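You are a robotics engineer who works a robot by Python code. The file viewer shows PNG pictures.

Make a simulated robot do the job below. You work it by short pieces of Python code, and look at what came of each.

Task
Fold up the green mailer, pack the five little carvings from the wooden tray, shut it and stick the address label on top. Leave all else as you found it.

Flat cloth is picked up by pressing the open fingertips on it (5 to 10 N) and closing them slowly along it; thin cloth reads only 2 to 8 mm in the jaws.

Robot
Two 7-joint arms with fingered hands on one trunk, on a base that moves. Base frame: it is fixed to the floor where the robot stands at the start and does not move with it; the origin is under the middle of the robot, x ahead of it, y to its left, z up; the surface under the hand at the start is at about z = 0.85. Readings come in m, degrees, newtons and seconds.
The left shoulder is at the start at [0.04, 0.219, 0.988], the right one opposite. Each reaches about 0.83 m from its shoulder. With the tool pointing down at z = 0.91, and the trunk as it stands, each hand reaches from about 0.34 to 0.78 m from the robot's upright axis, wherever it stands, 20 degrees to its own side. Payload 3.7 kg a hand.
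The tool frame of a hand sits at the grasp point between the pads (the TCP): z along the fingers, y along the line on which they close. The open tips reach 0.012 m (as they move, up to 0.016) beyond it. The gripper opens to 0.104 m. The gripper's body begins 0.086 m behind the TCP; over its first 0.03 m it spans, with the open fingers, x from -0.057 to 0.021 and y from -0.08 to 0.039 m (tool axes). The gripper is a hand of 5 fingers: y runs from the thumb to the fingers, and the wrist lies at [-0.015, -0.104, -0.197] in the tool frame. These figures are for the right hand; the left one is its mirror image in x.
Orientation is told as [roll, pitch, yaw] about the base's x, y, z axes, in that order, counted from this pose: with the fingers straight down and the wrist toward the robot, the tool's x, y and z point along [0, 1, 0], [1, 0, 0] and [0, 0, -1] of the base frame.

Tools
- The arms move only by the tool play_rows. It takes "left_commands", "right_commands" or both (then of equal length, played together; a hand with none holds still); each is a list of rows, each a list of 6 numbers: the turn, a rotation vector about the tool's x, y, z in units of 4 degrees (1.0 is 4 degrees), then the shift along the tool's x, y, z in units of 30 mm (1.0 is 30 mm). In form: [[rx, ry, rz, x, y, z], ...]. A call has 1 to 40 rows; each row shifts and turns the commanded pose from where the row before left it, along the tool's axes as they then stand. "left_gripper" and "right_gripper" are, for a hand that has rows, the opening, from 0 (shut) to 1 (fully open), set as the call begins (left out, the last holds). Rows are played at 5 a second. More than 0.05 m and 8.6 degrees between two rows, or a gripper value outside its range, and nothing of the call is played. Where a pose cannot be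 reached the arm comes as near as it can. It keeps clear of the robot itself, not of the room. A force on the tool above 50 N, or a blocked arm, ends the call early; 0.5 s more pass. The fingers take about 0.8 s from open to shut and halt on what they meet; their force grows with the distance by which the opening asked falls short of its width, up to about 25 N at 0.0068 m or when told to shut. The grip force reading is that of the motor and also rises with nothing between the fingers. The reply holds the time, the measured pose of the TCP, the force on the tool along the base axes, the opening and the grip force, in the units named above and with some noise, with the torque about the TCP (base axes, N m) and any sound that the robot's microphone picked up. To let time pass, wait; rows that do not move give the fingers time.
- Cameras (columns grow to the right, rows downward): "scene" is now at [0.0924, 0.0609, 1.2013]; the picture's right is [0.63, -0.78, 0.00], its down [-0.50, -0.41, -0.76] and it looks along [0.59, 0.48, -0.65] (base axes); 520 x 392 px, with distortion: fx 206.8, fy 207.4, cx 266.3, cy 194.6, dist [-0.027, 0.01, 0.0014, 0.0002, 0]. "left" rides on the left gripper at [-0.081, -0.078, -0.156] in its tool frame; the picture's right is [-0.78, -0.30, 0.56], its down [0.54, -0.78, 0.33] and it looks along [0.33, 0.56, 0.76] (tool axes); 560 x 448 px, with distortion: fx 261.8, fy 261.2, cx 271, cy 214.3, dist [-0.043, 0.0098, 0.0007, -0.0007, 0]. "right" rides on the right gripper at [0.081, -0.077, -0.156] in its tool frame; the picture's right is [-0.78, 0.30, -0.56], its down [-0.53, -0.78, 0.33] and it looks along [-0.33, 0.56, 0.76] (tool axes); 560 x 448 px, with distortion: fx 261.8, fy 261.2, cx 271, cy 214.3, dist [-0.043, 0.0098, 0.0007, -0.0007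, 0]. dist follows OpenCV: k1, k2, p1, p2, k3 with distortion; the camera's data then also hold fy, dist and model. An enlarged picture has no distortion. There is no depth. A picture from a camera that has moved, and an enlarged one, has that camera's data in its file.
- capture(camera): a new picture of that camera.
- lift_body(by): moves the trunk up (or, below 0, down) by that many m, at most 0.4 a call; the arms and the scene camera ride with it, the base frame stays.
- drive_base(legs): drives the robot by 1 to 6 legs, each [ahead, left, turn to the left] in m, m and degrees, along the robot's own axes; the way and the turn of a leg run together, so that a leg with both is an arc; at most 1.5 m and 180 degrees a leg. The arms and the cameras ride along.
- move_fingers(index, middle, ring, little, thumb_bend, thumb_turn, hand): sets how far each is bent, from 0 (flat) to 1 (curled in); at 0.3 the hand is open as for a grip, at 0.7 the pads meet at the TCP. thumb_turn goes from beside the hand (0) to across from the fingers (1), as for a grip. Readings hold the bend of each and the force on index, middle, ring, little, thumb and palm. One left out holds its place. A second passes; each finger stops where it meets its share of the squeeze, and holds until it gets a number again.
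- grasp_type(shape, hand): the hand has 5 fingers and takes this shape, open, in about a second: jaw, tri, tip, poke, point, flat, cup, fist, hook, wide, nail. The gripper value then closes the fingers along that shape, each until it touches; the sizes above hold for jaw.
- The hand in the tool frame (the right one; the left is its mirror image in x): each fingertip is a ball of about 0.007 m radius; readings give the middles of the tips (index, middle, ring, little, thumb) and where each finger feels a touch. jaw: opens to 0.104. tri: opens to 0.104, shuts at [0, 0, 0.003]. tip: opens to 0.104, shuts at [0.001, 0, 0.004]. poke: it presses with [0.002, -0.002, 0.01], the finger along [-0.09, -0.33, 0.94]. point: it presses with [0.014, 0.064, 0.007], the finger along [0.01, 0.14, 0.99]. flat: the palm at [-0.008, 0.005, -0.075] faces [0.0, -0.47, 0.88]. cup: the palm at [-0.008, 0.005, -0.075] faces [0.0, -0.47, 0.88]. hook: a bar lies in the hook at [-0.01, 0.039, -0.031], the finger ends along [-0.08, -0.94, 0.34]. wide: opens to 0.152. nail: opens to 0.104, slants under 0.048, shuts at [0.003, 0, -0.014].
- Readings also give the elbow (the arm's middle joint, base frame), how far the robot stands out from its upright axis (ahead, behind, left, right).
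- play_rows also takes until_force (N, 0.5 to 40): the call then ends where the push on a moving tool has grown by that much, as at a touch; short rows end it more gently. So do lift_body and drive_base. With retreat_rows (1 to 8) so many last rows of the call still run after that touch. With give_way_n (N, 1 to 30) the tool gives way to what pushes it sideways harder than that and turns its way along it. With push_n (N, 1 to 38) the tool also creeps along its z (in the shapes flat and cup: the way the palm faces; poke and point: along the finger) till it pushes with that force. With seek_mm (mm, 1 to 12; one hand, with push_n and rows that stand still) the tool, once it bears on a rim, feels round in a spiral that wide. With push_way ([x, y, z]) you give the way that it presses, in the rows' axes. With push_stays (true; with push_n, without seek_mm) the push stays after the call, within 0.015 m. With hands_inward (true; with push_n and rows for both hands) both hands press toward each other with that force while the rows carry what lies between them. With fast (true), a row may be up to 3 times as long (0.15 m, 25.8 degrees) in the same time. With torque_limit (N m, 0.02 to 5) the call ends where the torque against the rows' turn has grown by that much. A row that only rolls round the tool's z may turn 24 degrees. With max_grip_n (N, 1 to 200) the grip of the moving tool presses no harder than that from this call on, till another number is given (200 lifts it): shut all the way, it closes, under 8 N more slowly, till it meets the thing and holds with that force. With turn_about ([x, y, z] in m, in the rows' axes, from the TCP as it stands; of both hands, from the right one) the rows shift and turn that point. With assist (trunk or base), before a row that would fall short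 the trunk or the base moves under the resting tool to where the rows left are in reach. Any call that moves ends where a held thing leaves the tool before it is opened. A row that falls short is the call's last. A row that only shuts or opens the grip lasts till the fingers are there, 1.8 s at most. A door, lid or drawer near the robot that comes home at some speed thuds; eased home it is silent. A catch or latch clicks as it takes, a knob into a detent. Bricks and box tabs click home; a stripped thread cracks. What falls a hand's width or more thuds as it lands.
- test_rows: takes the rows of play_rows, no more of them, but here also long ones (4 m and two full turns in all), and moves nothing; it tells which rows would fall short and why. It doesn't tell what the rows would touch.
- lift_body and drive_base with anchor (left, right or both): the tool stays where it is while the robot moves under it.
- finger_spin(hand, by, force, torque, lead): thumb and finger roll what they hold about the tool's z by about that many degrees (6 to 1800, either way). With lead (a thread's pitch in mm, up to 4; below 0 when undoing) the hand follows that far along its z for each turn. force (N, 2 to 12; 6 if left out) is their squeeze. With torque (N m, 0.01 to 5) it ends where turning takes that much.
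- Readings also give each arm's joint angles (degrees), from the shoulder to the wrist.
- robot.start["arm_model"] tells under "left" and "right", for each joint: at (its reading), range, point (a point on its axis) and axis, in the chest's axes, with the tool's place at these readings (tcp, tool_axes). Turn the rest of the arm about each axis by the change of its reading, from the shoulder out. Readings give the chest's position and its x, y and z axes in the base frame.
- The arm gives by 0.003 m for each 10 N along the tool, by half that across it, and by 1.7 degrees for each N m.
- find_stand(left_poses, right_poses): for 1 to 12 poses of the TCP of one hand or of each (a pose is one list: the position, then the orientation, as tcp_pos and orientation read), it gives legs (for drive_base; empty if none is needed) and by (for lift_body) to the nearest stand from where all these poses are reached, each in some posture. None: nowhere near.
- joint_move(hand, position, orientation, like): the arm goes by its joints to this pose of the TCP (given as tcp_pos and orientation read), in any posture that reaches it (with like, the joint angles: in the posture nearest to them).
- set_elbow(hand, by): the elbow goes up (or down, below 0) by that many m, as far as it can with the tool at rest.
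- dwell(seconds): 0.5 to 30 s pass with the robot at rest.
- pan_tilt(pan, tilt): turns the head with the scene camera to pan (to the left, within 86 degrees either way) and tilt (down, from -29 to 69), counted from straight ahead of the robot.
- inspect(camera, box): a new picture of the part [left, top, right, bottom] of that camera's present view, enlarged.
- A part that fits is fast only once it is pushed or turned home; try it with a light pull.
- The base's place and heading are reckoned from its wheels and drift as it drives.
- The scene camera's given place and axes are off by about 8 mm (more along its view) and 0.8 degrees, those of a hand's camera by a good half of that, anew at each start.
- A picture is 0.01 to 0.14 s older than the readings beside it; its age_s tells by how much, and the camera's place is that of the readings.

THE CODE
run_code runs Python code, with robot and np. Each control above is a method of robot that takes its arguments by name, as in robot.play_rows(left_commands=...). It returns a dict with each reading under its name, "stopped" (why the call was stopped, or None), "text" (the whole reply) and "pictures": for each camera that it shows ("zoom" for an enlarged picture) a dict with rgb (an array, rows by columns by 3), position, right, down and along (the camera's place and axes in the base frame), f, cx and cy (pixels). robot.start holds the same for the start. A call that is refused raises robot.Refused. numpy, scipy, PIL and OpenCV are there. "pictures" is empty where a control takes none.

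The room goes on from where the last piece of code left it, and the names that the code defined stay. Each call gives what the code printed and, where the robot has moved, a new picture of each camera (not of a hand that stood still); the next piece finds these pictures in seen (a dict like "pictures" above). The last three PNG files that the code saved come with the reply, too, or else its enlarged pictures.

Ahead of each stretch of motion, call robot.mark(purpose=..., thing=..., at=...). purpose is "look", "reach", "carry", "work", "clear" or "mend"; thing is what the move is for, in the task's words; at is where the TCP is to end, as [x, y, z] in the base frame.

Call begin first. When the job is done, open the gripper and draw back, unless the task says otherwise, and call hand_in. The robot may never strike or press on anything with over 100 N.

Request:
begin()

```text
The code runs in /workdir/runs/start0.
time: 0.0
left_tcp_pos: [0.3802, 0.4263, 1.0617]
left_orientation: [-0.1, 0.0, 0.1]
left_force: [0.0, -0.2, 0.3]
left_ft_torque: [-0.01, 0.0, 0.01]
left_grip_width: 0.1036
left_grasp_force: 0.1
left_shape: jaw
left_bend: [0.3, 0.3, 0.3, 0.3, 0.3, 0.97]
left_finger forces: [0.0, 0.1, 0.0, 0.0, 0.0, 0.1]
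left_fingertips: [[-0.0061, 0.0585, 0.0033], [0.0112, 0.0591, 0.0043], [0.0282, 0.0601, 0.0007], [0.0428, 0.0576, -0.0186], [0.0001, -0.0586, 0.0014]]
left_joint angles: [9.8, 110.1, 26.6, 100.2, 107.2, -85.0, 18.5]
left_elbow: [0.039, 0.5136, 1.11]
right_tcp_pos: [0.4265, 0.0032, 1.1389]
right_orientation: [-0.2, 0.0, 0.0]
right_force: [0.5, -0.2, 0.1]
right_ft_torque: [0.0, 0.0, 0.02]
right_grip_width: 0.1035
right_grasp_force: 0.1
right_shape: jaw
right_bend: [0.3, 0.3, 0.3, 0.3, 0.3, 0.97]
right_finger forces: [0.0, 0.0, 0.0, 0.1, 0.0, 0.0]
right_fingertips: [[0.0062, 0.0575, 0.0031], [-0.0108, 0.0589, 0.0038], [-0.0277, 0.0592, -0.0005], [-0.0434, 0.0576, -0.0192], [-0.0001, -0.0589, 0.0015]]
right_joint angles: [127.5, 11.3, -69.9, 80.5, -93.0, 109.9, -111.3]
right_elbow: [0.286, -0.2622, 1.1833]
trunk travel left (down, up): [-0.225, 0.246]
robot x, y, heading: [0.0056, -0.0018, -0.1]
stands out: [0.502, 0.428, 0.587, 0.333]
chest position: [0.0004, 0.0028, 0.9875]
chest axes: [[1.0, 0.0, -0.0004], [0.0, 1.0, -0.002], [0.0004, 0.002, 1.0]]
head pan, tilt: [39.2, 40.4]
at 0 s; pictures: scene, right, left
```

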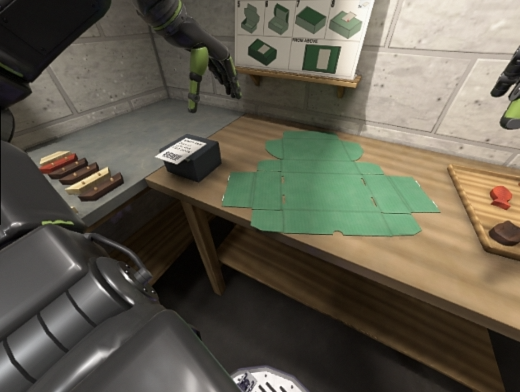

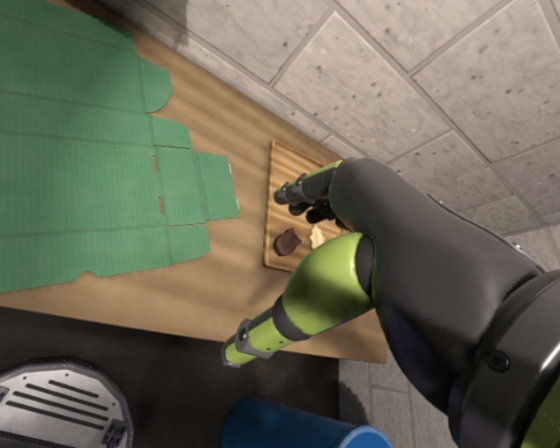

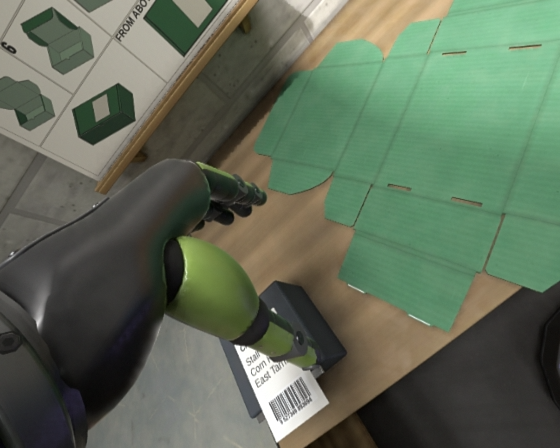

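```python
import numpy as np, cv2, json
from PIL import Image
print(robot.start.keys())
for k,v in robot.start['pictures'].items():
    print(k, {a:(b if a!='rgb' else b.shape) for a,b in v.items()})
print(robot.start['arm_model'])
r=robot.inspect(camera='scene', box=[225,0,385,100])
print(r.keys())
print(r['text'])
r=robot.inspect(camera='scene', box=[205,110,455,260])
r=robot.inspect(camera='scene', box=[140,110,250,200])
```

```text
dict_keys(['stopped', 'text', 'time', 'left_tcp_pos', 'left_orientation', 'left_force', 'left_ft_torque', 'left_grip_width', 'left_grasp_force', 'left_shape', 'left_bend', 'left_finger forces', 'left_fingertips', 'left_joint angles', 'left_elbow', 'right_tcp_pos', 'right_orientation', 'right_force', 'right_ft_torque', 'right_grip_width', 'right_grasp_force', 'right_shape', 'right_bend', 'right_finger forces', 'right_fingertips', 'right_joint angles', 'right_elbow', 'trunk travel left (down, up)', 'robot x, y, heading', 'stands out', 'chest position', 'chest axes', 'head pan, tilt', 'pictures', 'arm_model'])
scene {'position': array([0.0924, 0.0609, 1.2013]), 'right': array([ 0.6318, -0.7751,  0.0013]), 'down': array([-0.5028, -0.4111, -0.7604]), 'along': array([ 0.5899,  0.4798, -0.6495]), 'f': 206.8, 'cx': 266.3, 'cy': 194.6, 'fy': 207.4, 'dist': array([-0.027 ,  0.01  ,  0.0014,  0.0002,  0.    ]), 'model': 'radial', 'age_s': 0.126, 'rgb': (392, 520, 3)}
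right {'position': array([0.3474, 0.085 , 1.2934]), 'right': array([ 0.2965, -0.7765,  0.5559]), 'down': array([-0.7767, -0.5348, -0.3327]), 'along': array([ 0.5557, -0.333 , -0.7618]), 'f': 261.8, 'cx': 271.0, 'cy': 214.3, 'fy': 261.2, 'dist': array([-0.043 ,  0.0098,  0.0007, -0.0007,  0.    ]), 'model': 'radial', 'age_s': 0.109, 'rgb': (448, 560, 3)}
left {'position': array([0.3027, 0.3456, 1.2161]), 'right': array([-0.2974, -0.7763, -0.5559]), 'down': array([-0.7775,  0.5348, -0.3309]), 'along': array([ 0.5542,  0.3337, -0.7626]), 'f': 261.8, 'cx': 271.0, 'cy': 214.3, 'fy': 261.2, 'dist': array([-0.043 ,  0.0098,  0.0007, -0.0007,  0.    ]), 'model': 'radial', 'age_s': 0.121, 'rgb': (448, 560, 3)}
{'left': {'at': [9.85, 110.07, 26.57, 100.15, 107.16, -84.98, 18.47], 'range': [[-66.0, 170.0], [-23.0, 147.0], [-147.0, 147.0], [2.0, 144.0], [-164.0, 164.0], [-115.0, 115.0], [-172.0, 172.0]], 'point': [[0.0396, 0.1487, 0.0009], [0.0396, 0.2172, 0.001], [0.034, 0.3065, 0.0334], [0.0371, 0.5118, 0.1202], [0.1144, 0.5, 0.1755], [0.2751, 0.4368, 0.2747], [0.3082, 0.4369, 0.2308]], 'axis': [[0.0, -1.0, -0.002], [0.9852, -0.0003, 0.1714], [0.0588, -0.9386, -0.3399], [0.5846, 0.3084, -0.7504], [-0.8069, 0.3176, -0.4981], [-0.2535, -0.9478, -0.1937], [-0.6021, -0.0021, 0.7984]], 'slides': [False, False, False, False, False, False, False], 'tcp': [0.3796, 0.4223, 0.0775], 'tool_axes': [[0.0005, 1.0, 0.003], [1.0, -0.0005, 0.0004], [0.0004, 0.003, -1.0]]}, 'right': {'at': [127.47, 11.35, -69.9, 80.46, -92.99, 109.94, -111.29], 'range': [[-66.0, 170.0], [-23.0, 147.0], [-147.0, 147.0], [2.0, 144.0], [-164.0, 164.0], [-115.0, 115.0], [-172.0, 172.0]], 'point': [[0.0396, -0.1526, 0.0003], [0.0396, -0.2211, 0.0002], [0.1136, -0.2399, 0.0569], [0.2851, -0.2655, 0.1971], [0.307, -0.1905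, 0.2526], [0.3204, -0.0164, 0.3482], [0.3535, -0.0163, 0.3043]], 'axis': [[0.0, -1.0, -0.002], [0.6087, 0.0016, -0.7934], [0.7779, -0.198, 0.5964], [-0.6253, -0.3383, 0.7033], [0.0673, 0.8744, 0.4805], [-0.7439, 0.3649, -0.5599], [0.6021, 0.0024, -0.7984]], 'slides': [False, False, False, False, False, False, False], 'tcp': [0.4249, -0.0008, 0.1511], 'tool_axes': [[0.0001, 1.0, 0.003], [1.0, -0.0001, 0.0004], [0.0004, 0.003, -1.0]]}}
dict_keys(['stopped', 'text', '3.18 times; it has an f, cx and cy of its own', 'pictures'])
3.18 times; it has an f, cx and cy of its own
at 0 s; pictures: 002_zoom.png, 003_zoom.png, 004_zoom.png
```

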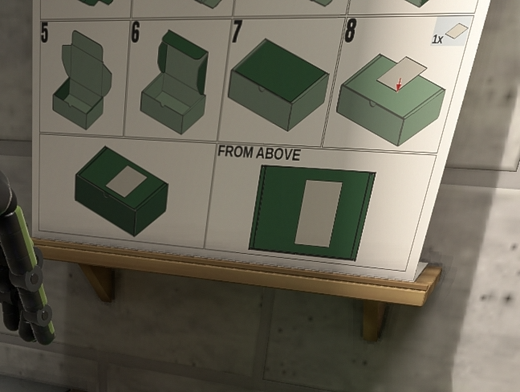

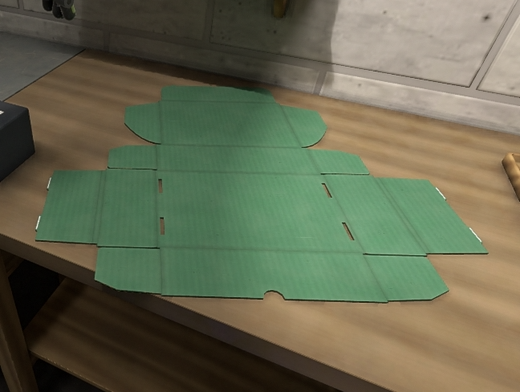

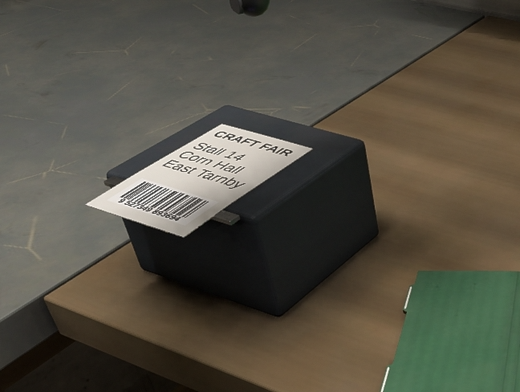

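```python
S0=robot.start['pictures']
robot.mark(purpose='look', thing='folding instructions', at=[0.38,0.426,1.06])
r=robot.pan_tilt(pan=33, tilt=12)
print(r['text'])
P_up=robot.capture(camera='scene')['pictures']['scene']
Image.fromarray(P_up['rgb']).save('up.png')
```

```text
time: 1.3
left_tcp_pos: [0.3804, 0.426, 1.0615]
left_orientation: [-0.1, 0.0, 0.1]
left_force: [-0.1, -0.6, -0.1]
left_ft_torque: [0.01, 0.01, -0.02]
left_grip_width: 0.1036
left_grasp_force: 0.0
left_shape: jaw
left_bend: [0.3, 0.3, 0.3, 0.3, 0.3, 0.97]
left_finger forces: [0.0, 0.0, 0.0, 0.0, 0.0, 0.1]
left_fingertips: [[-0.0061, 0.0585, 0.0033], [0.0112, 0.0591, 0.0043], [0.0282, 0.0601, 0.0007], [0.0428, 0.0576, -0.0186], [0.0001, -0.0586, 0.0014]]
left_joint angles: [9.8, 110.1, 26.6, 100.1, 107.2, -84.9, 18.5]
left_elbow: [0.039, 0.5136, 1.11]
right_tcp_pos: [0.4268, 0.003, 1.1392]
right_orientation: [-0.2, 0.0, 0.0]
right_force: [0.3, -0.1, 0.5]
right_ft_torque: [0.0, -0.02, -0.01]
right_grip_width: 0.1035
right_grasp_force: 0.0
right_shape: jaw
right_bend: [0.3, 0.3, 0.3, 0.3, 0.3, 0.97]
right_finger forces: [0.0, 0.1, 0.1, 0.1, 0.0, 0.1]
right_fingertips: [[0.0062, 0.0575, 0.0031], [-0.0108, 0.0589, 0.0038], [-0.0277, 0.0592, -0.0005], [-0.0434, 0.0576, -0.0192], [-0.0001, -0.0589, 0.0015]]
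right_joint angles: [127.5, 11.3, -69.9, 80.3, -93.0, 110.0, -111.4]
right_elbow: [0.286, -0.2622, 1.1833]
trunk travel left (down, up): [-0.225, 0.246]
robot x, y, heading: [0.0056, -0.0018, -0.1]
stands out: [0.502, 0.428, 0.587, 0.333]
chest position: [0.0004, 0.0028, 0.9875]
chest axes: [[1.0, 0.0, -0.0004], [0.0, 1.0, -0.002], [0.0004, 0.002, 1.0]]
head pan, tilt: [33.1, 12.1]
at 1 s; pictures: scene, up.png
```

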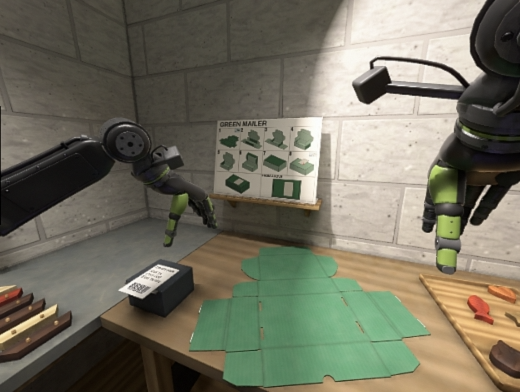

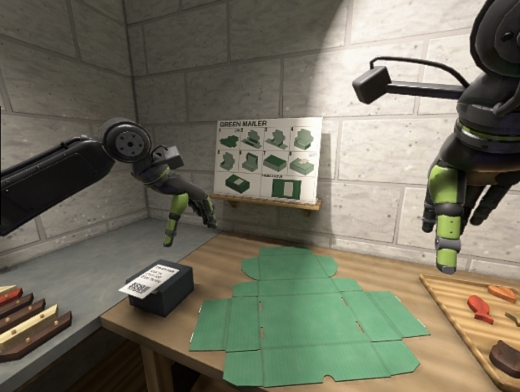

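```python
def zoom(cam, box, name=None, scale=1):
    r=robot.inspect(camera=cam, box=list(box))
    p=r['pictures']['zoom']
    if name:
        im=p['rgb']
        if scale!=1: im=cv2.resize(im,None,fx=scale,fy=scale,interpolation=cv2.INTER_CUBIC)
        Image.fromarray(im).save(name)
    return p
a=zoom('scene',[208,112,328,202],'b0.png',2)
a=zoom('scene',[212,114,282,167],'b1.png',2)
a=zoom('scene',[258,114,328,167],'b2.png',2)
```

```text
at 1 s; pictures: b0.png, b1.png, b2.png
```

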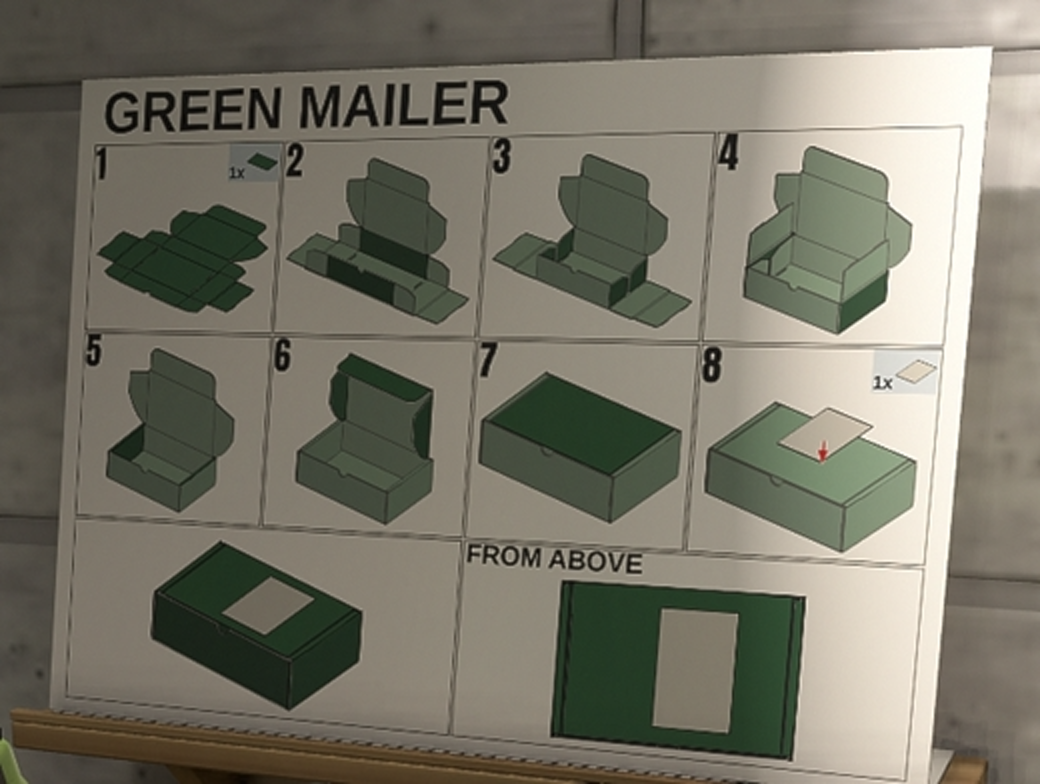

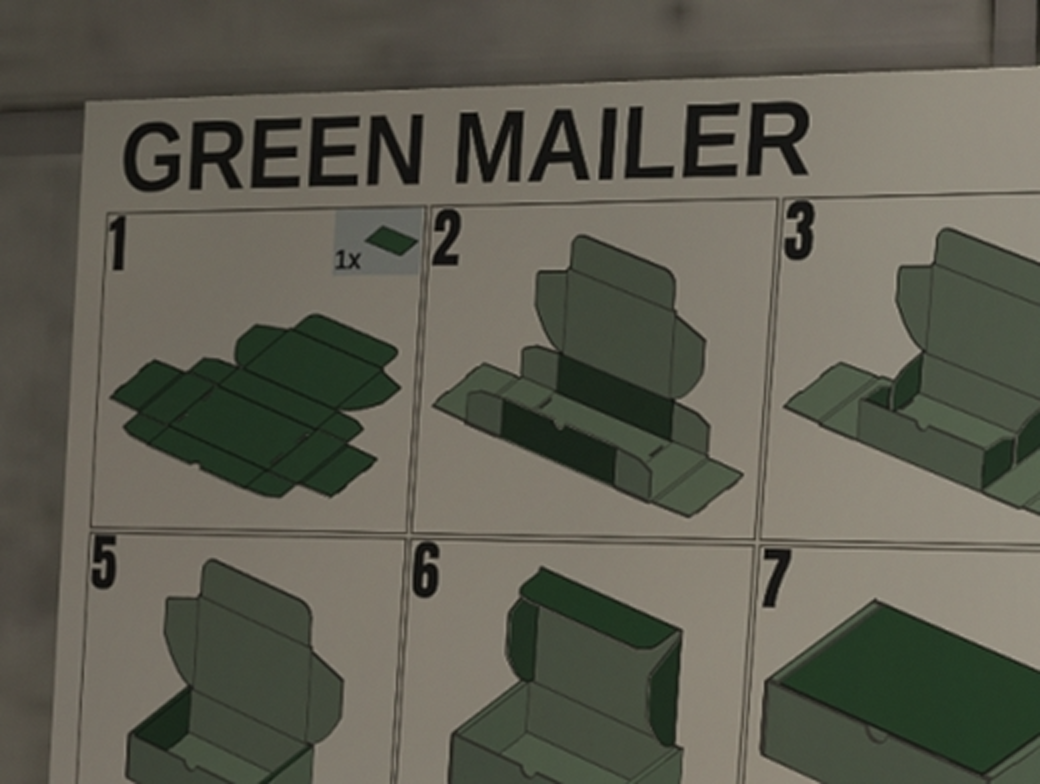

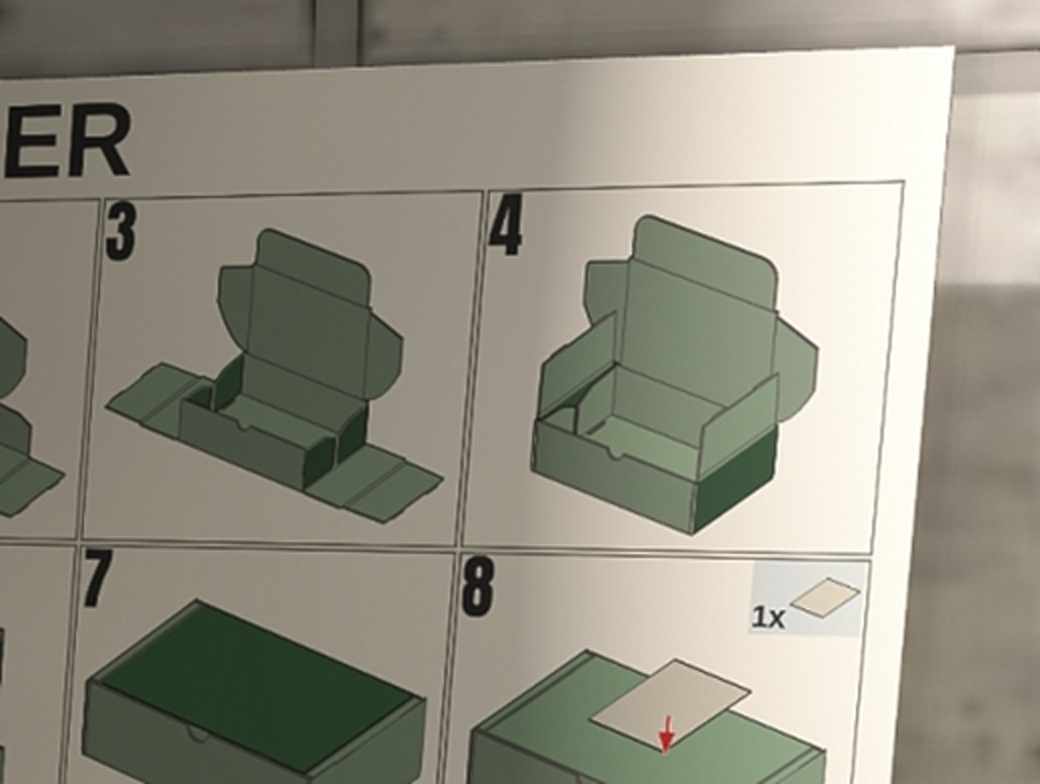

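```python
Z_up=zoom('scene',[180,235,440,392],'b0.png',2)
a=zoom('scene',[400,255,520,392],'b1.png',2)
a=zoom('scene',[212,145,322,205],'b2.png',2)
```

```text
at 1 s; pictures: b0.png, b1.png, b2.png
```

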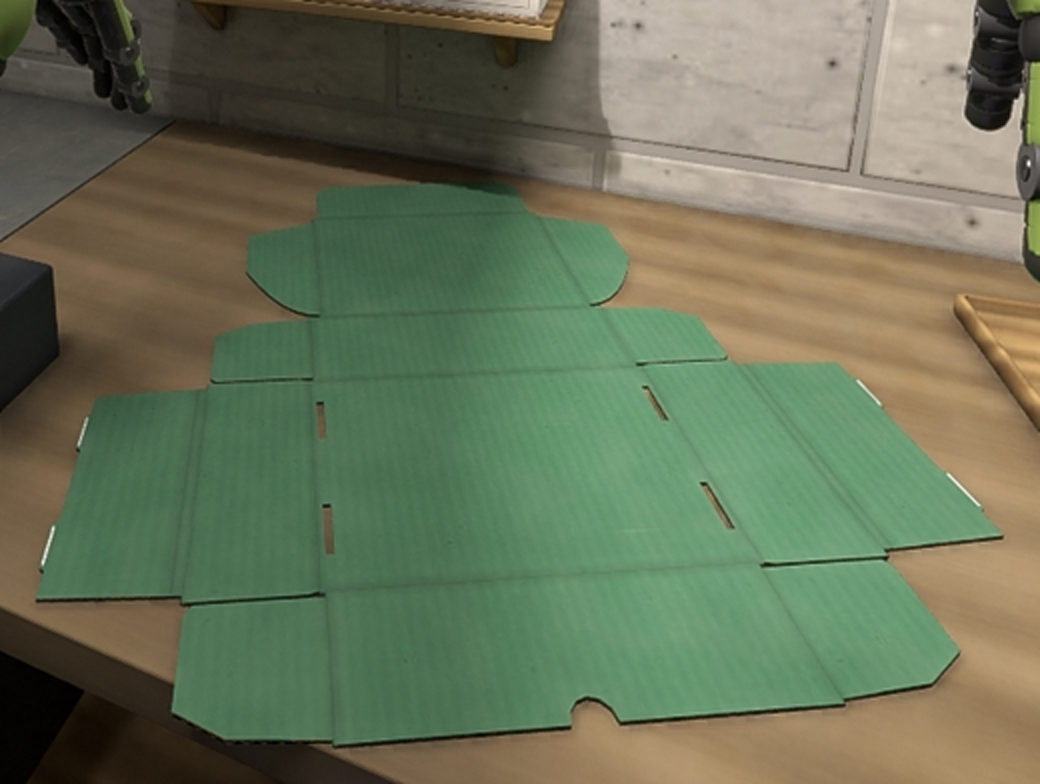

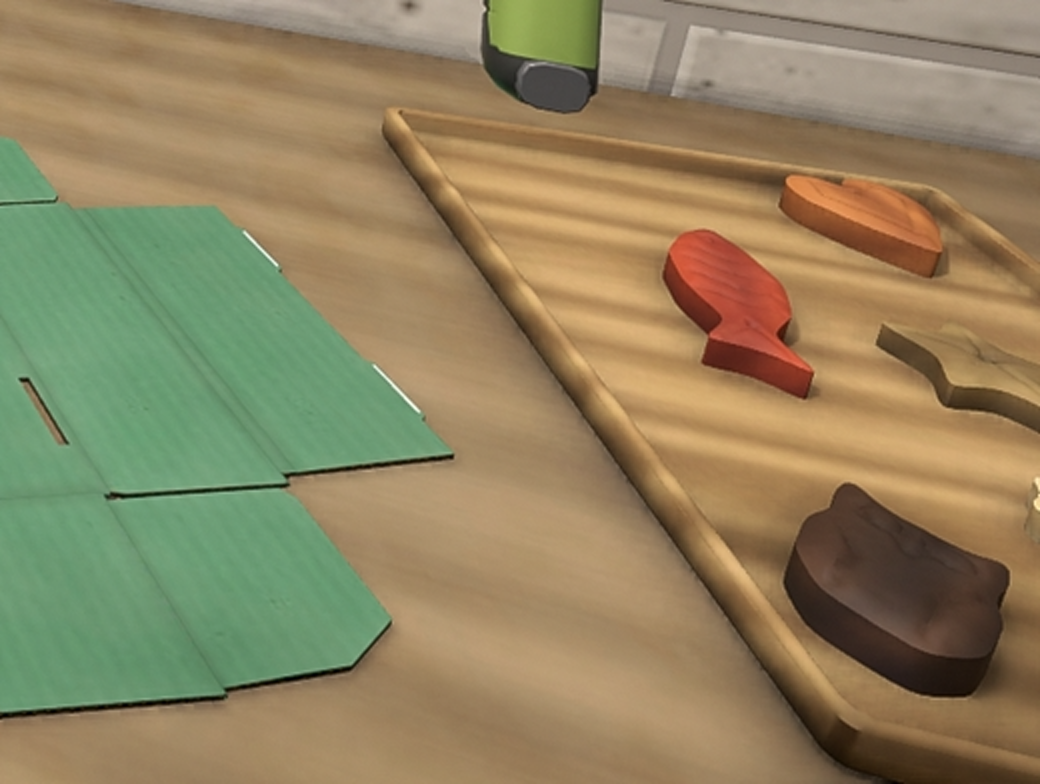

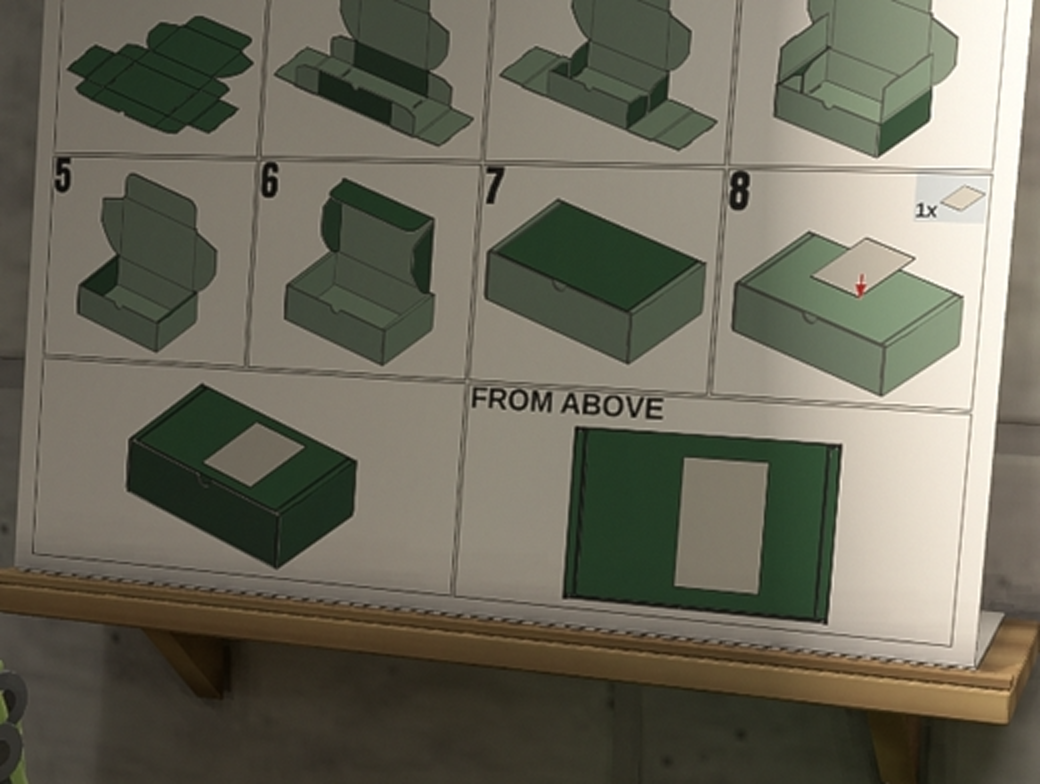

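```python
from scipy.spatial.transform import Rotation as Rot
def camR(p): return np.array([p['right'],p['down'],p['along']],float)
def camK(p): return np.array([[p['f'],0,p['cx']],[0,p.get('fy',p['f']),p['cy']],[0,0,1.]])
def camD(p): return np.array(p['dist'],float) if p.get('dist') is not None else np.zeros(5)
def proj(p,X):
    X=np.atleast_2d(np.array(X,float))
    c=(X-p['position'])@camR(p).T
    z=np.where(c[:,2]<1e-4,1e-4,c[:,2])
    x=c[:,0]/z;y=c[:,1]/z
    k1,k2,p1,p2,k3=camD(p)
    r2=x*x+y*y
    d=1+k1*r2+k2*r2*r2+k3*r2**3
    xd=x*d+2*p1*x*y+p2*(r2+2*x*x); yd=y*d+p1*(r2+2*y*y)+2*p2*x*y
    K=camK(p)
    return np.stack([K[0,0]*xd+K[0,2],K[1,1]*yd+K[1,2]],1)
def ray(p,uv):
    uv=np.atleast_2d(np.array(uv,float))
    n=cv2.undistortPoints(uv.reshape(-1,1,2),camK(p),camD(p)).reshape(-1,2)
    d=np.c_[n,np.ones(len(n))]@camR(p)
    return d/np.linalg.norm(d,axis=1,keepdims=True)
def onz(p,uv,z):
    d=ray(p,uv); t=(z-p['position'][2])/d[:,2]
    return p['position']+d*t[:,None]
def tri(obs):
    A=np.zeros((3,3));b=np.zeros(3)
    for p,uv in obs:
        d=ray(p,uv)[0];M=np.eye(3)-np.outer(d,d);A+=M;b+=M@p['position']
    X=np.linalg.solve(A,b)
    res=[np.linalg.norm(np.cross(ray(p,uv)[0],X-p['position'])) for p,uv in obs]
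    return X,np.round(res,4)
def ortho(p,z,xr=(0.1,0.9),yr=(-0.4,0.7),res=0.001,grid=0.05):
    xs=np.arange(xr[1],xr[0],-res);ys=np.arange(yr[1],yr[0],-res)
    XX,YY=np.meshgrid(xs,ys,indexing='ij')
    uv=proj(p,np.c_[XX.ravel(),YY.ravel(),np.full(XX.size,z)]).astype(np.float32)
    im=cv2.remap(p['rgb'],uv[:,0].reshape(XX.shape),uv[:,1].reshape(XX.shape),cv2.INTER_CUBIC)
    if grid:
        ov=im.copy()
        for x in np.arange(np.ceil(xr[0]/grid)*grid,xr[1],grid):
            r=int(round((xr[1]-x)/res));cv2.line(ov,(0,r),(im.shape[1],r),(255,255,0),1)
        for y in np.arange(np.ceil(yr[0]/grid)*grid,yr[1],grid):
            c=int(round((yr[1]-y)/res));cv2.line(ov,(c,0),(c,im.shape[0]),(255,255,0),1)
        im=cv2.addWeighted(im,0.75,ov,0.25,0)
        for x in np.arange(np.ceil(xr[0]/grid)*grid,xr[1],grid):
            r=int(round((xr[1]-x)/res));cv2.putText(im,'%.2f'%x,(2,r-2),0,0.4,(255,255,0),1)
        for y in np.arange(np.ceil(yr[0]/grid)*grid,yr[1],grid):
            c=int(round((yr[1]-y)/res));cv2.putText(im,'%.2f'%y,(c+2,12),0,0.4,(255,255,0),1)
    return im
def save(im,n): Image.fromarray(im).save(n)
np.set_printoptions(precision=4,suppress=True,linewidth=160)
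save(ortho(P_up,0.85),'o1.png');save(ortho(S0['left'],0.85),'o2.png');save(ortho(S0['right'],0.85),'o3.png')
```

```text
at 1 s; pictures: o1.png, o2.png, o3.png
```

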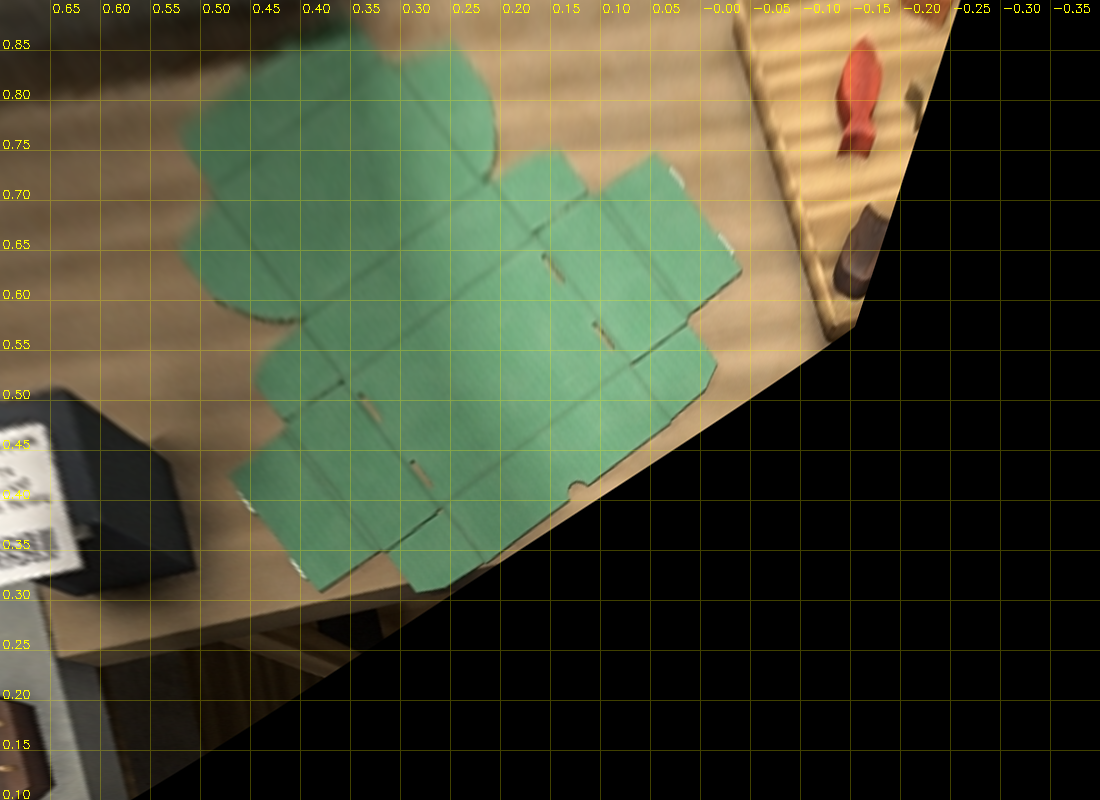

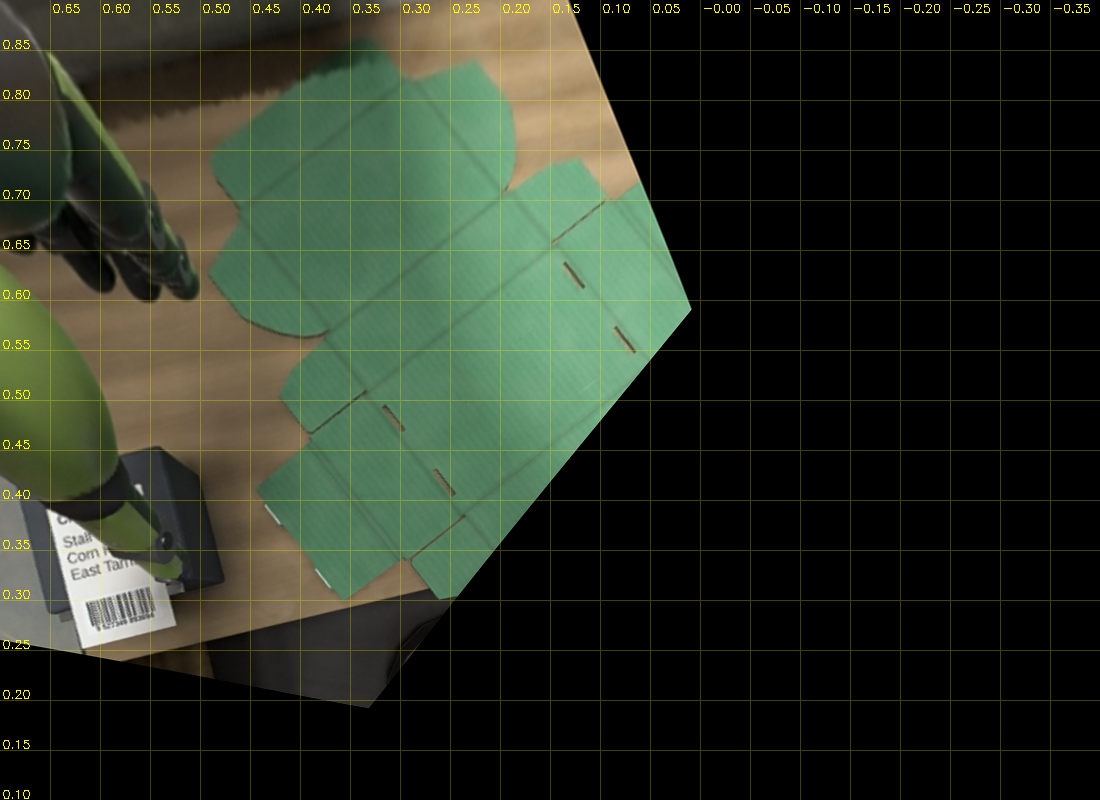

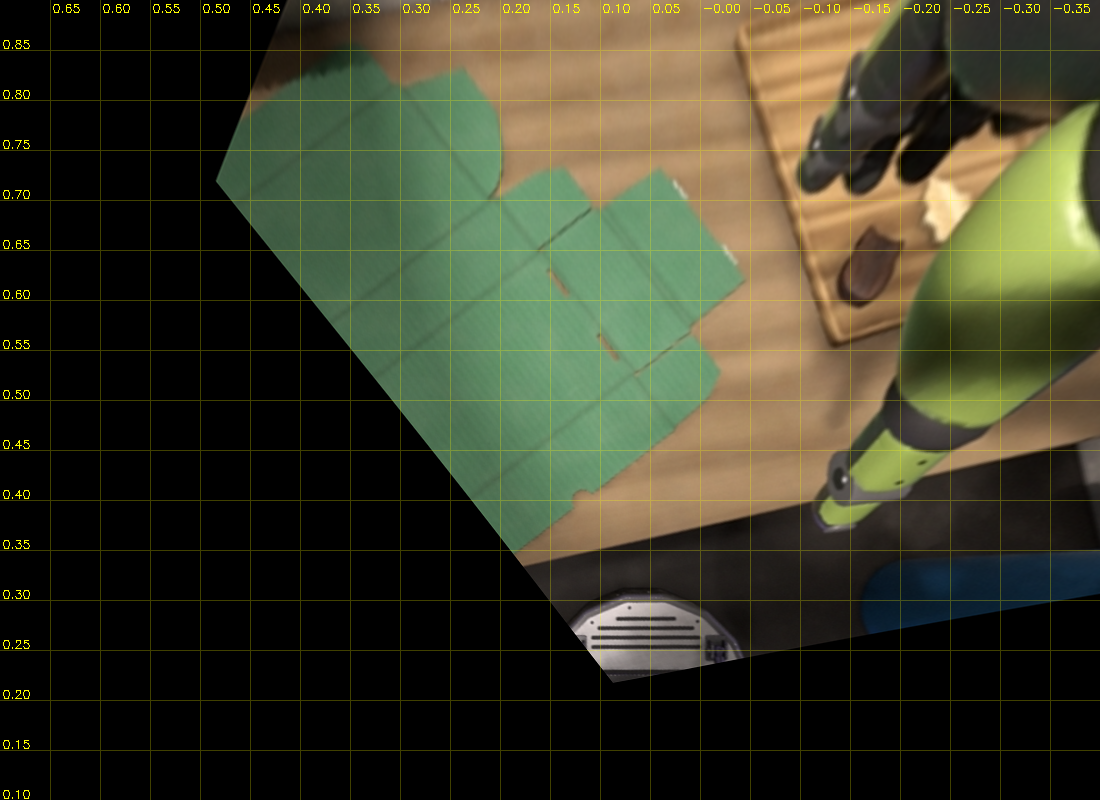

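```python
ZL1=zoom('left',[320,120,560,340],'b0.png',2)
ZL2=zoom('left',[245,0,545,240],'b1.png',2)
ZR1=zoom('right',[0,60,280,300],'b2.png',2)
for z in (ZL1,ZL2,ZR1,Z_up): print({a:(b if a!='rgb' else b.shape) for a,b in z.items()})
```

```text
{'position': array([0.303 , 0.3454, 1.216 ]), 'right': array([-0.2976, -0.7768, -0.555 ]), 'down': array([-0.7776,  0.5345, -0.3311]), 'along': array([ 0.5538,  0.333 , -0.7631]), 'f': 505.5, 'cx': -38.1, 'cy': 191.4, 'age_s': 0.116, 'rgb': (445, 560, 3)}
{'position': array([0.303 , 0.3454, 1.216 ]), 'right': array([-0.2976, -0.7768, -0.555 ]), 'down': array([-0.7776,  0.5345, -0.3311]), 'along': array([ 0.5538,  0.333 , -0.7631]), 'f': 461.2, 'cx': 49.1, 'cy': 398.6, 'age_s': 0.116, 'rgb': (445, 560, 3)}
{'position': array([0.3477, 0.085 , 1.2936]), 'right': array([ 0.2968, -0.7759,  0.5566]), 'down': array([-0.7768, -0.5352, -0.3319]), 'along': array([ 0.5555, -0.3338, -0.7616]), 'f': 465.1, 'cx': 522.7, 'cy': 287.3, 'age_s': 0.138, 'rgb': (445, 560, 3)}
{'position': array([0.1072, 0.059 , 1.2508]), 'right': array([ 0.5462, -0.8377,  0.0014]), 'down': array([-0.1754, -0.116 , -0.9776]), 'along': array([ 0.8191,  0.5337, -0.2103]), 'f': 407.3, 'cx': 172.5, 'cy': -10.4, 'age_s': 0.12, 'rgb': (392, 520, 3)}
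at 1 s; pictures: b0.png, b1.png, b2.png
```

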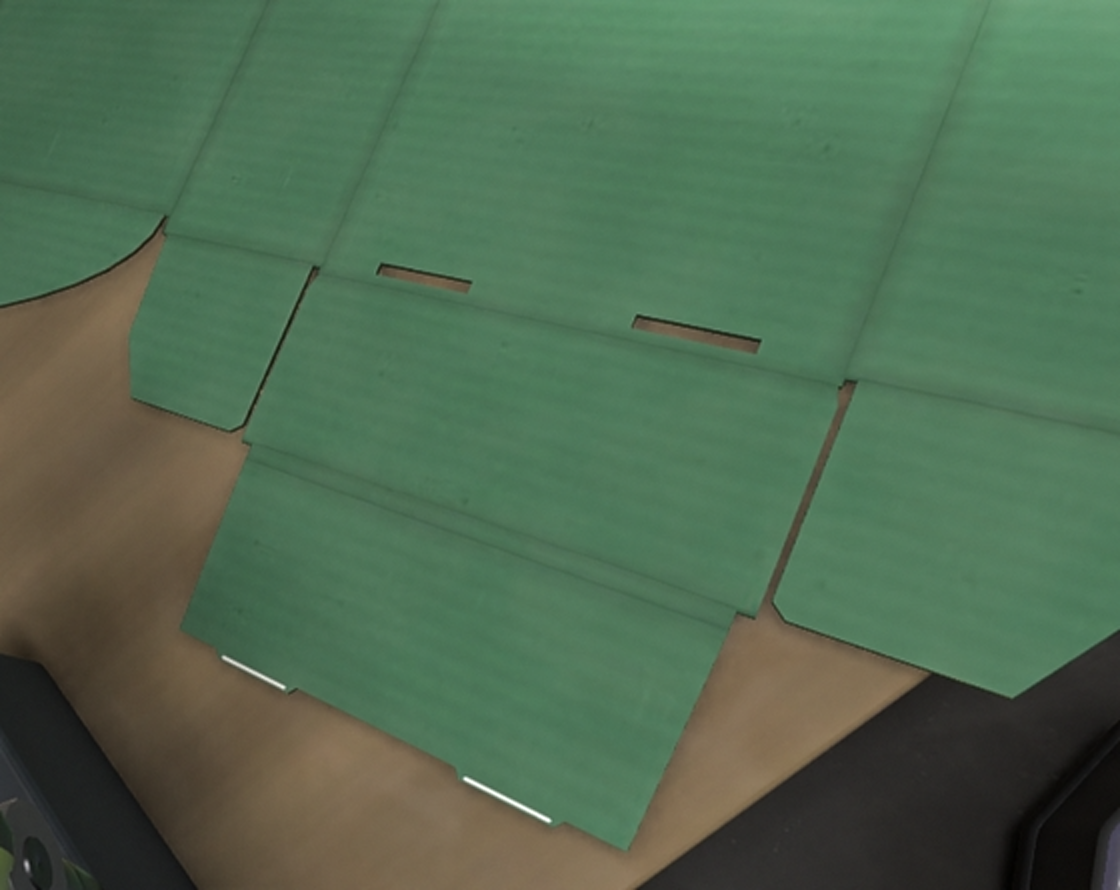

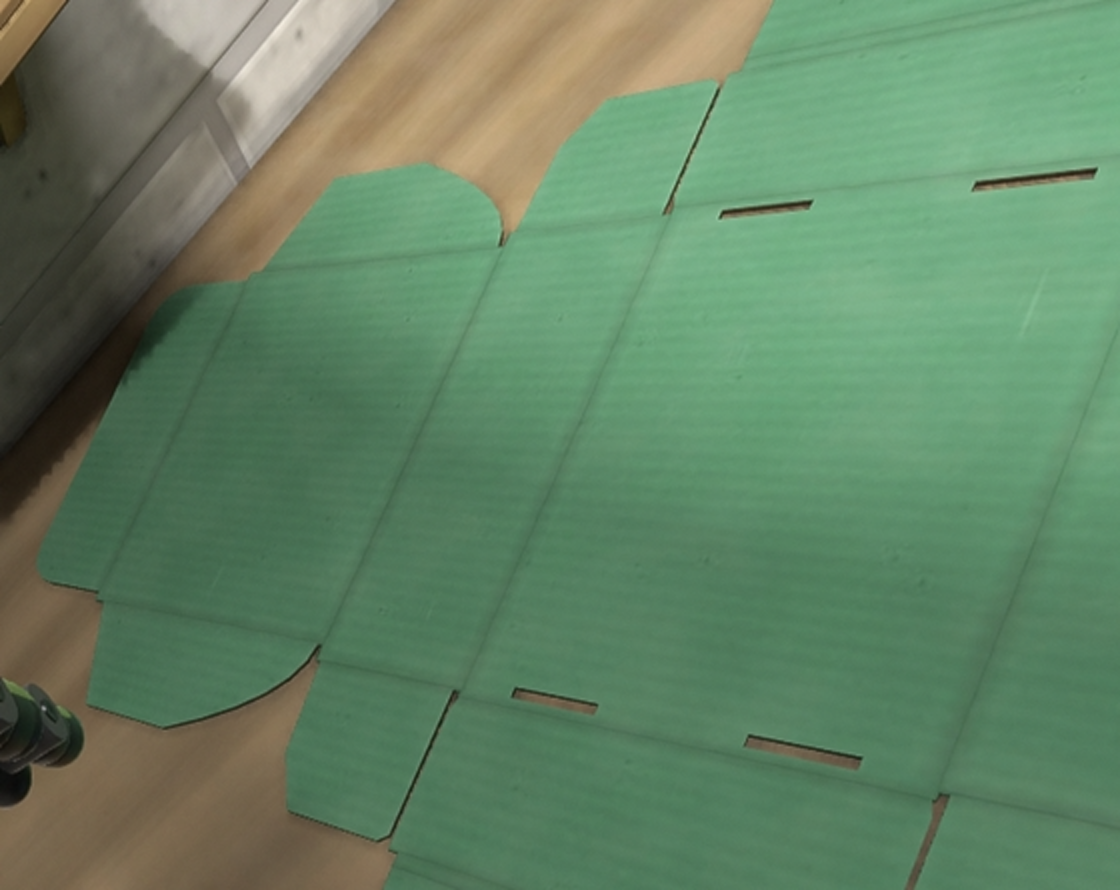

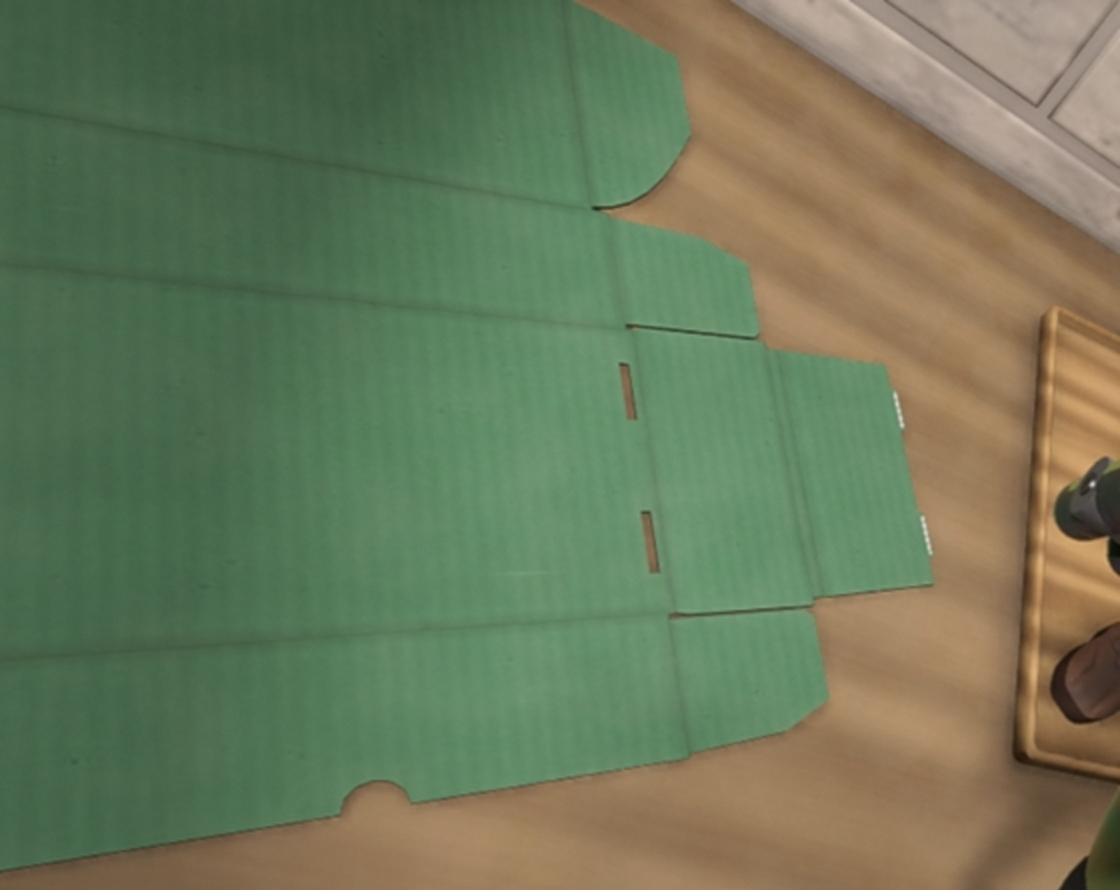

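```python
from scipy.optimize import least_squares
def h(U,V): return ((U+0.5)/2-0.5,(V+0.5)/2-0.5)
OBS={
'LB':[('left',ZL1,h(424,279)),('left',ZL2,h(555,701)),('scene',Z_up,h(321,419))],
'LF':[('left',ZL1,h(696,334)),('left',ZL2,h(803,752)),('scene',Z_up,h(328,529))],
'RB':[('left',ZL2,h(766,209)),('right',ZR1,h(627,391)),('scene',Z_up,h(655,403))],
'RF':[('left',ZL2,h(1035,180)),('right',ZR1,h(650,542)),('scene',Z_up,h(717,505))],
'Lof':[('left',ZL1,h(627,851)),('scene',Z_up,h(37,599))],
'Lob':[('left',ZL1,h(180,628)),('scene',Z_up,h(95,397))],
'Rof':[('right',ZR1,h(933,585)),('scene',Z_up,h(1002,536))],
'Rob':[('right',ZR1,h(885,365)),('scene',Z_up,h(838,363))],
'RW1':[('left',ZL2,h(333,178)),('right',ZR1,h(678,57)),('scene',Z_up,h(604,225))],
'RW2':[('left',ZL2,h(427,164)),('right',ZR1,h(690,134)),('scene',Z_up,h(628,255))],
'LW1':[('left',ZL2,h(88,705)),('scene',Z_up,h(250,237))],
'LW2':[('left',ZL2,h(164,727)),('scene',Z_up,h(247,270))],
'LFear':[('left',ZL1,h(1012,697)),('scene',Z_up,h(173,712))],
'RFear':[('right',ZR1,h(829,700)),('scene',Z_up,h(960,652))],
'RFear2':[('right',ZR1,h(786,731)),('scene',Z_up,h(935,683))],
'FRc':[('right',ZR1,h(690,758)),('scene',Z_up,h(845,704))],
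'notchR':[('right',ZR1,h(412,803)),('scene',Z_up,h(621,723))],
'notchL':[('right',ZR1,h(341,815)),('scene',Z_up,h(570,726))],
'RBear':[('left',ZL2,h(607,99)),('right',ZR1,h(749,263)),('scene',Z_up,h(702,319))],
'LBear':[('left',ZL1,h(132,398)),('left',ZL2,h(288,811)),('scene',Z_up,h(216,336))],
'Lmf':[('left',ZL1,h(755,617)),('scene',Z_up,h(182,602))],
'Rmf':[('right',ZR1,h(813,605)),('scene',Z_up,h(888,555))],
}
CAL={'scene':np.zeros(6),'left':np.zeros(6),'right':np.zeros(6)}
def corr(p,cam,c=None):
    c=CAL[cam] if c is None else c
    R=camR(p); u,s,vt=np.linalg.svd(R);R=u@vt
    q=dict(p);q['position']=p['position']+c[:3]@R
    R2=Rot.from_rotvec(c[3:]).as_matrix().T@R
    q['right'],q['down'],q['along']=R2
    return q
names=list(OBS)
X0=np.array([tri([(p,uv) for c,p,uv in OBS[n]])[0] for n in names])
for n,x in zip(names,X0): print(n,x,tri([(p,uv) for c,p,uv in OBS[n]])[1])
SIG={'scene':np.array([.004,.004,.007,.008,.008,.008]),'left':np.array([.0025,.0025,.004,.0045,.0045,.0045])}
SIG['right']=SIG['left']
def resid(v):
    cs={k:v[6*i:6*i+6] for i,k in enumerate(CAL)}
    X=v[18:].reshape(-1,3);r=[]
    for n,x in zip(names,X):
        for c,p,uv in OBS[n]: r+=list((proj(corr(p,c,cs[c]),x)[0]-uv)/0.6)
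    for k in cs: r+=list(cs[k]/SIG[k])
    zs=X[:4,2]; r+=list((zs-zs.mean())/0.0003)
    return np.array(r)
sol=least_squares(resid,np.r_[np.zeros(18),X0.ravel()],x_scale=0.01)
print(sol.cost,sol.x[:18].reshape(3,6))
XF=dict(zip(names,sol.x[18:].reshape(-1,3)))
for n in names: print(n,XF[n])
```

```text
LB [0.4667 0.3098 0.8778] [0.0004 0.0009 0.0013]
LF [0.408  0.2628 0.875 ] [0.0013 0.0015 0.0028]
RB [0.6041 0.14   0.871 ] [0.0009 0.0009 0.0017]
RF [0.5432 0.0924 0.87  ] [0.0017 0.0009 0.0026]
Lof [0.2975 0.3574 0.8758] [0.0026 0.0026]
Lob [0.3995 0.4366 0.8828] [0.0022 0.0022]
Rof [ 0.6114 -0.0401  0.8634] [0.0016 0.0016]
Rob [0.7166 0.0428 0.8685] [0.0006 0.0006]
RW1 [0.8102 0.2315 0.8715] [0.0011 0.0028 0.0026]
RW2 [0.7644 0.1989 0.8739] [0.0021 0.0025 0.0029]
LW1 [0.5945 0.4759 0.887 ] [0.0021 0.0021]
LW2 [0.555  0.4453 0.8871] [0.0012 0.0012]
LFear [0.2989 0.268  0.8732] [0.0028 0.0028]
RFear [ 0.5236 -0.0169  0.8619] [0.0017 0.0017]
RFear2 [ 0.4993 -0.0056  0.8626] [0.001 0.001]
FRc [0.4676 0.0275 0.8617] [0.0015 0.0015]
notchR [0.4051 0.1088 0.862 ] [0.0012 0.0012]
notchL [0.3918 0.1263 0.8621] [0.0018 0.0018]
RBear [0.7188 0.1329 0.868 ] [0.0003 0.0002 0.0002]
LBear [0.4846 0.4137 0.8834] [0.0001 0.     0.    ]
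Lmf [0.3352 0.2988 0.8749] [0.0022 0.0022]
Rmf [0.5623 0.0123 0.8644] [0.0011 0.0011]
20.774794519886342 [[ 0.0012 -0.0032  0.0065 -0.0184 -0.0024 -0.013 ]
 [-0.0003  0.0011  0.0012  0.001  -0.004   0.0062]
 [ 0.0004  0.0013  0.001   0.0022 -0.001  -0.0008]]
LB [0.4731 0.311  0.865 ]
LF [0.4117 0.2629 0.865 ]
RB [0.6077 0.1392 0.8651]
RF [0.5458 0.0912 0.865 ]
Lof [0.2999 0.3597 0.8639]
Lob [0.407  0.4435 0.8645]
Rof [ 0.6092 -0.0402  0.867 ]
Rob [0.7185 0.0417 0.8659]
RW1 [0.8172 0.2317 0.8636]
RW2 [0.7712 0.1989 0.8655]
LW1 [0.6144 0.4883 0.8629]
LW2 [0.5706 0.4544 0.8659]
LFear [0.3011 0.2681 0.8639]
RFear [ 0.522  -0.0176  0.866 ]
RFear2 [ 0.498  -0.0067  0.8664]
FRc [0.4668 0.026  0.8651]
notchR [0.4048 0.1063 0.8639]
notchL [0.3917 0.1236 0.8639]
RBear [0.7228 0.1325 0.8624]
LBear [0.4949 0.42   0.8651]
Lmf [0.3381 0.2995 0.8644]
Rmf [0.561  0.0112 0.8668]
at 1 s; pictures: none, as the robot has not moved
```

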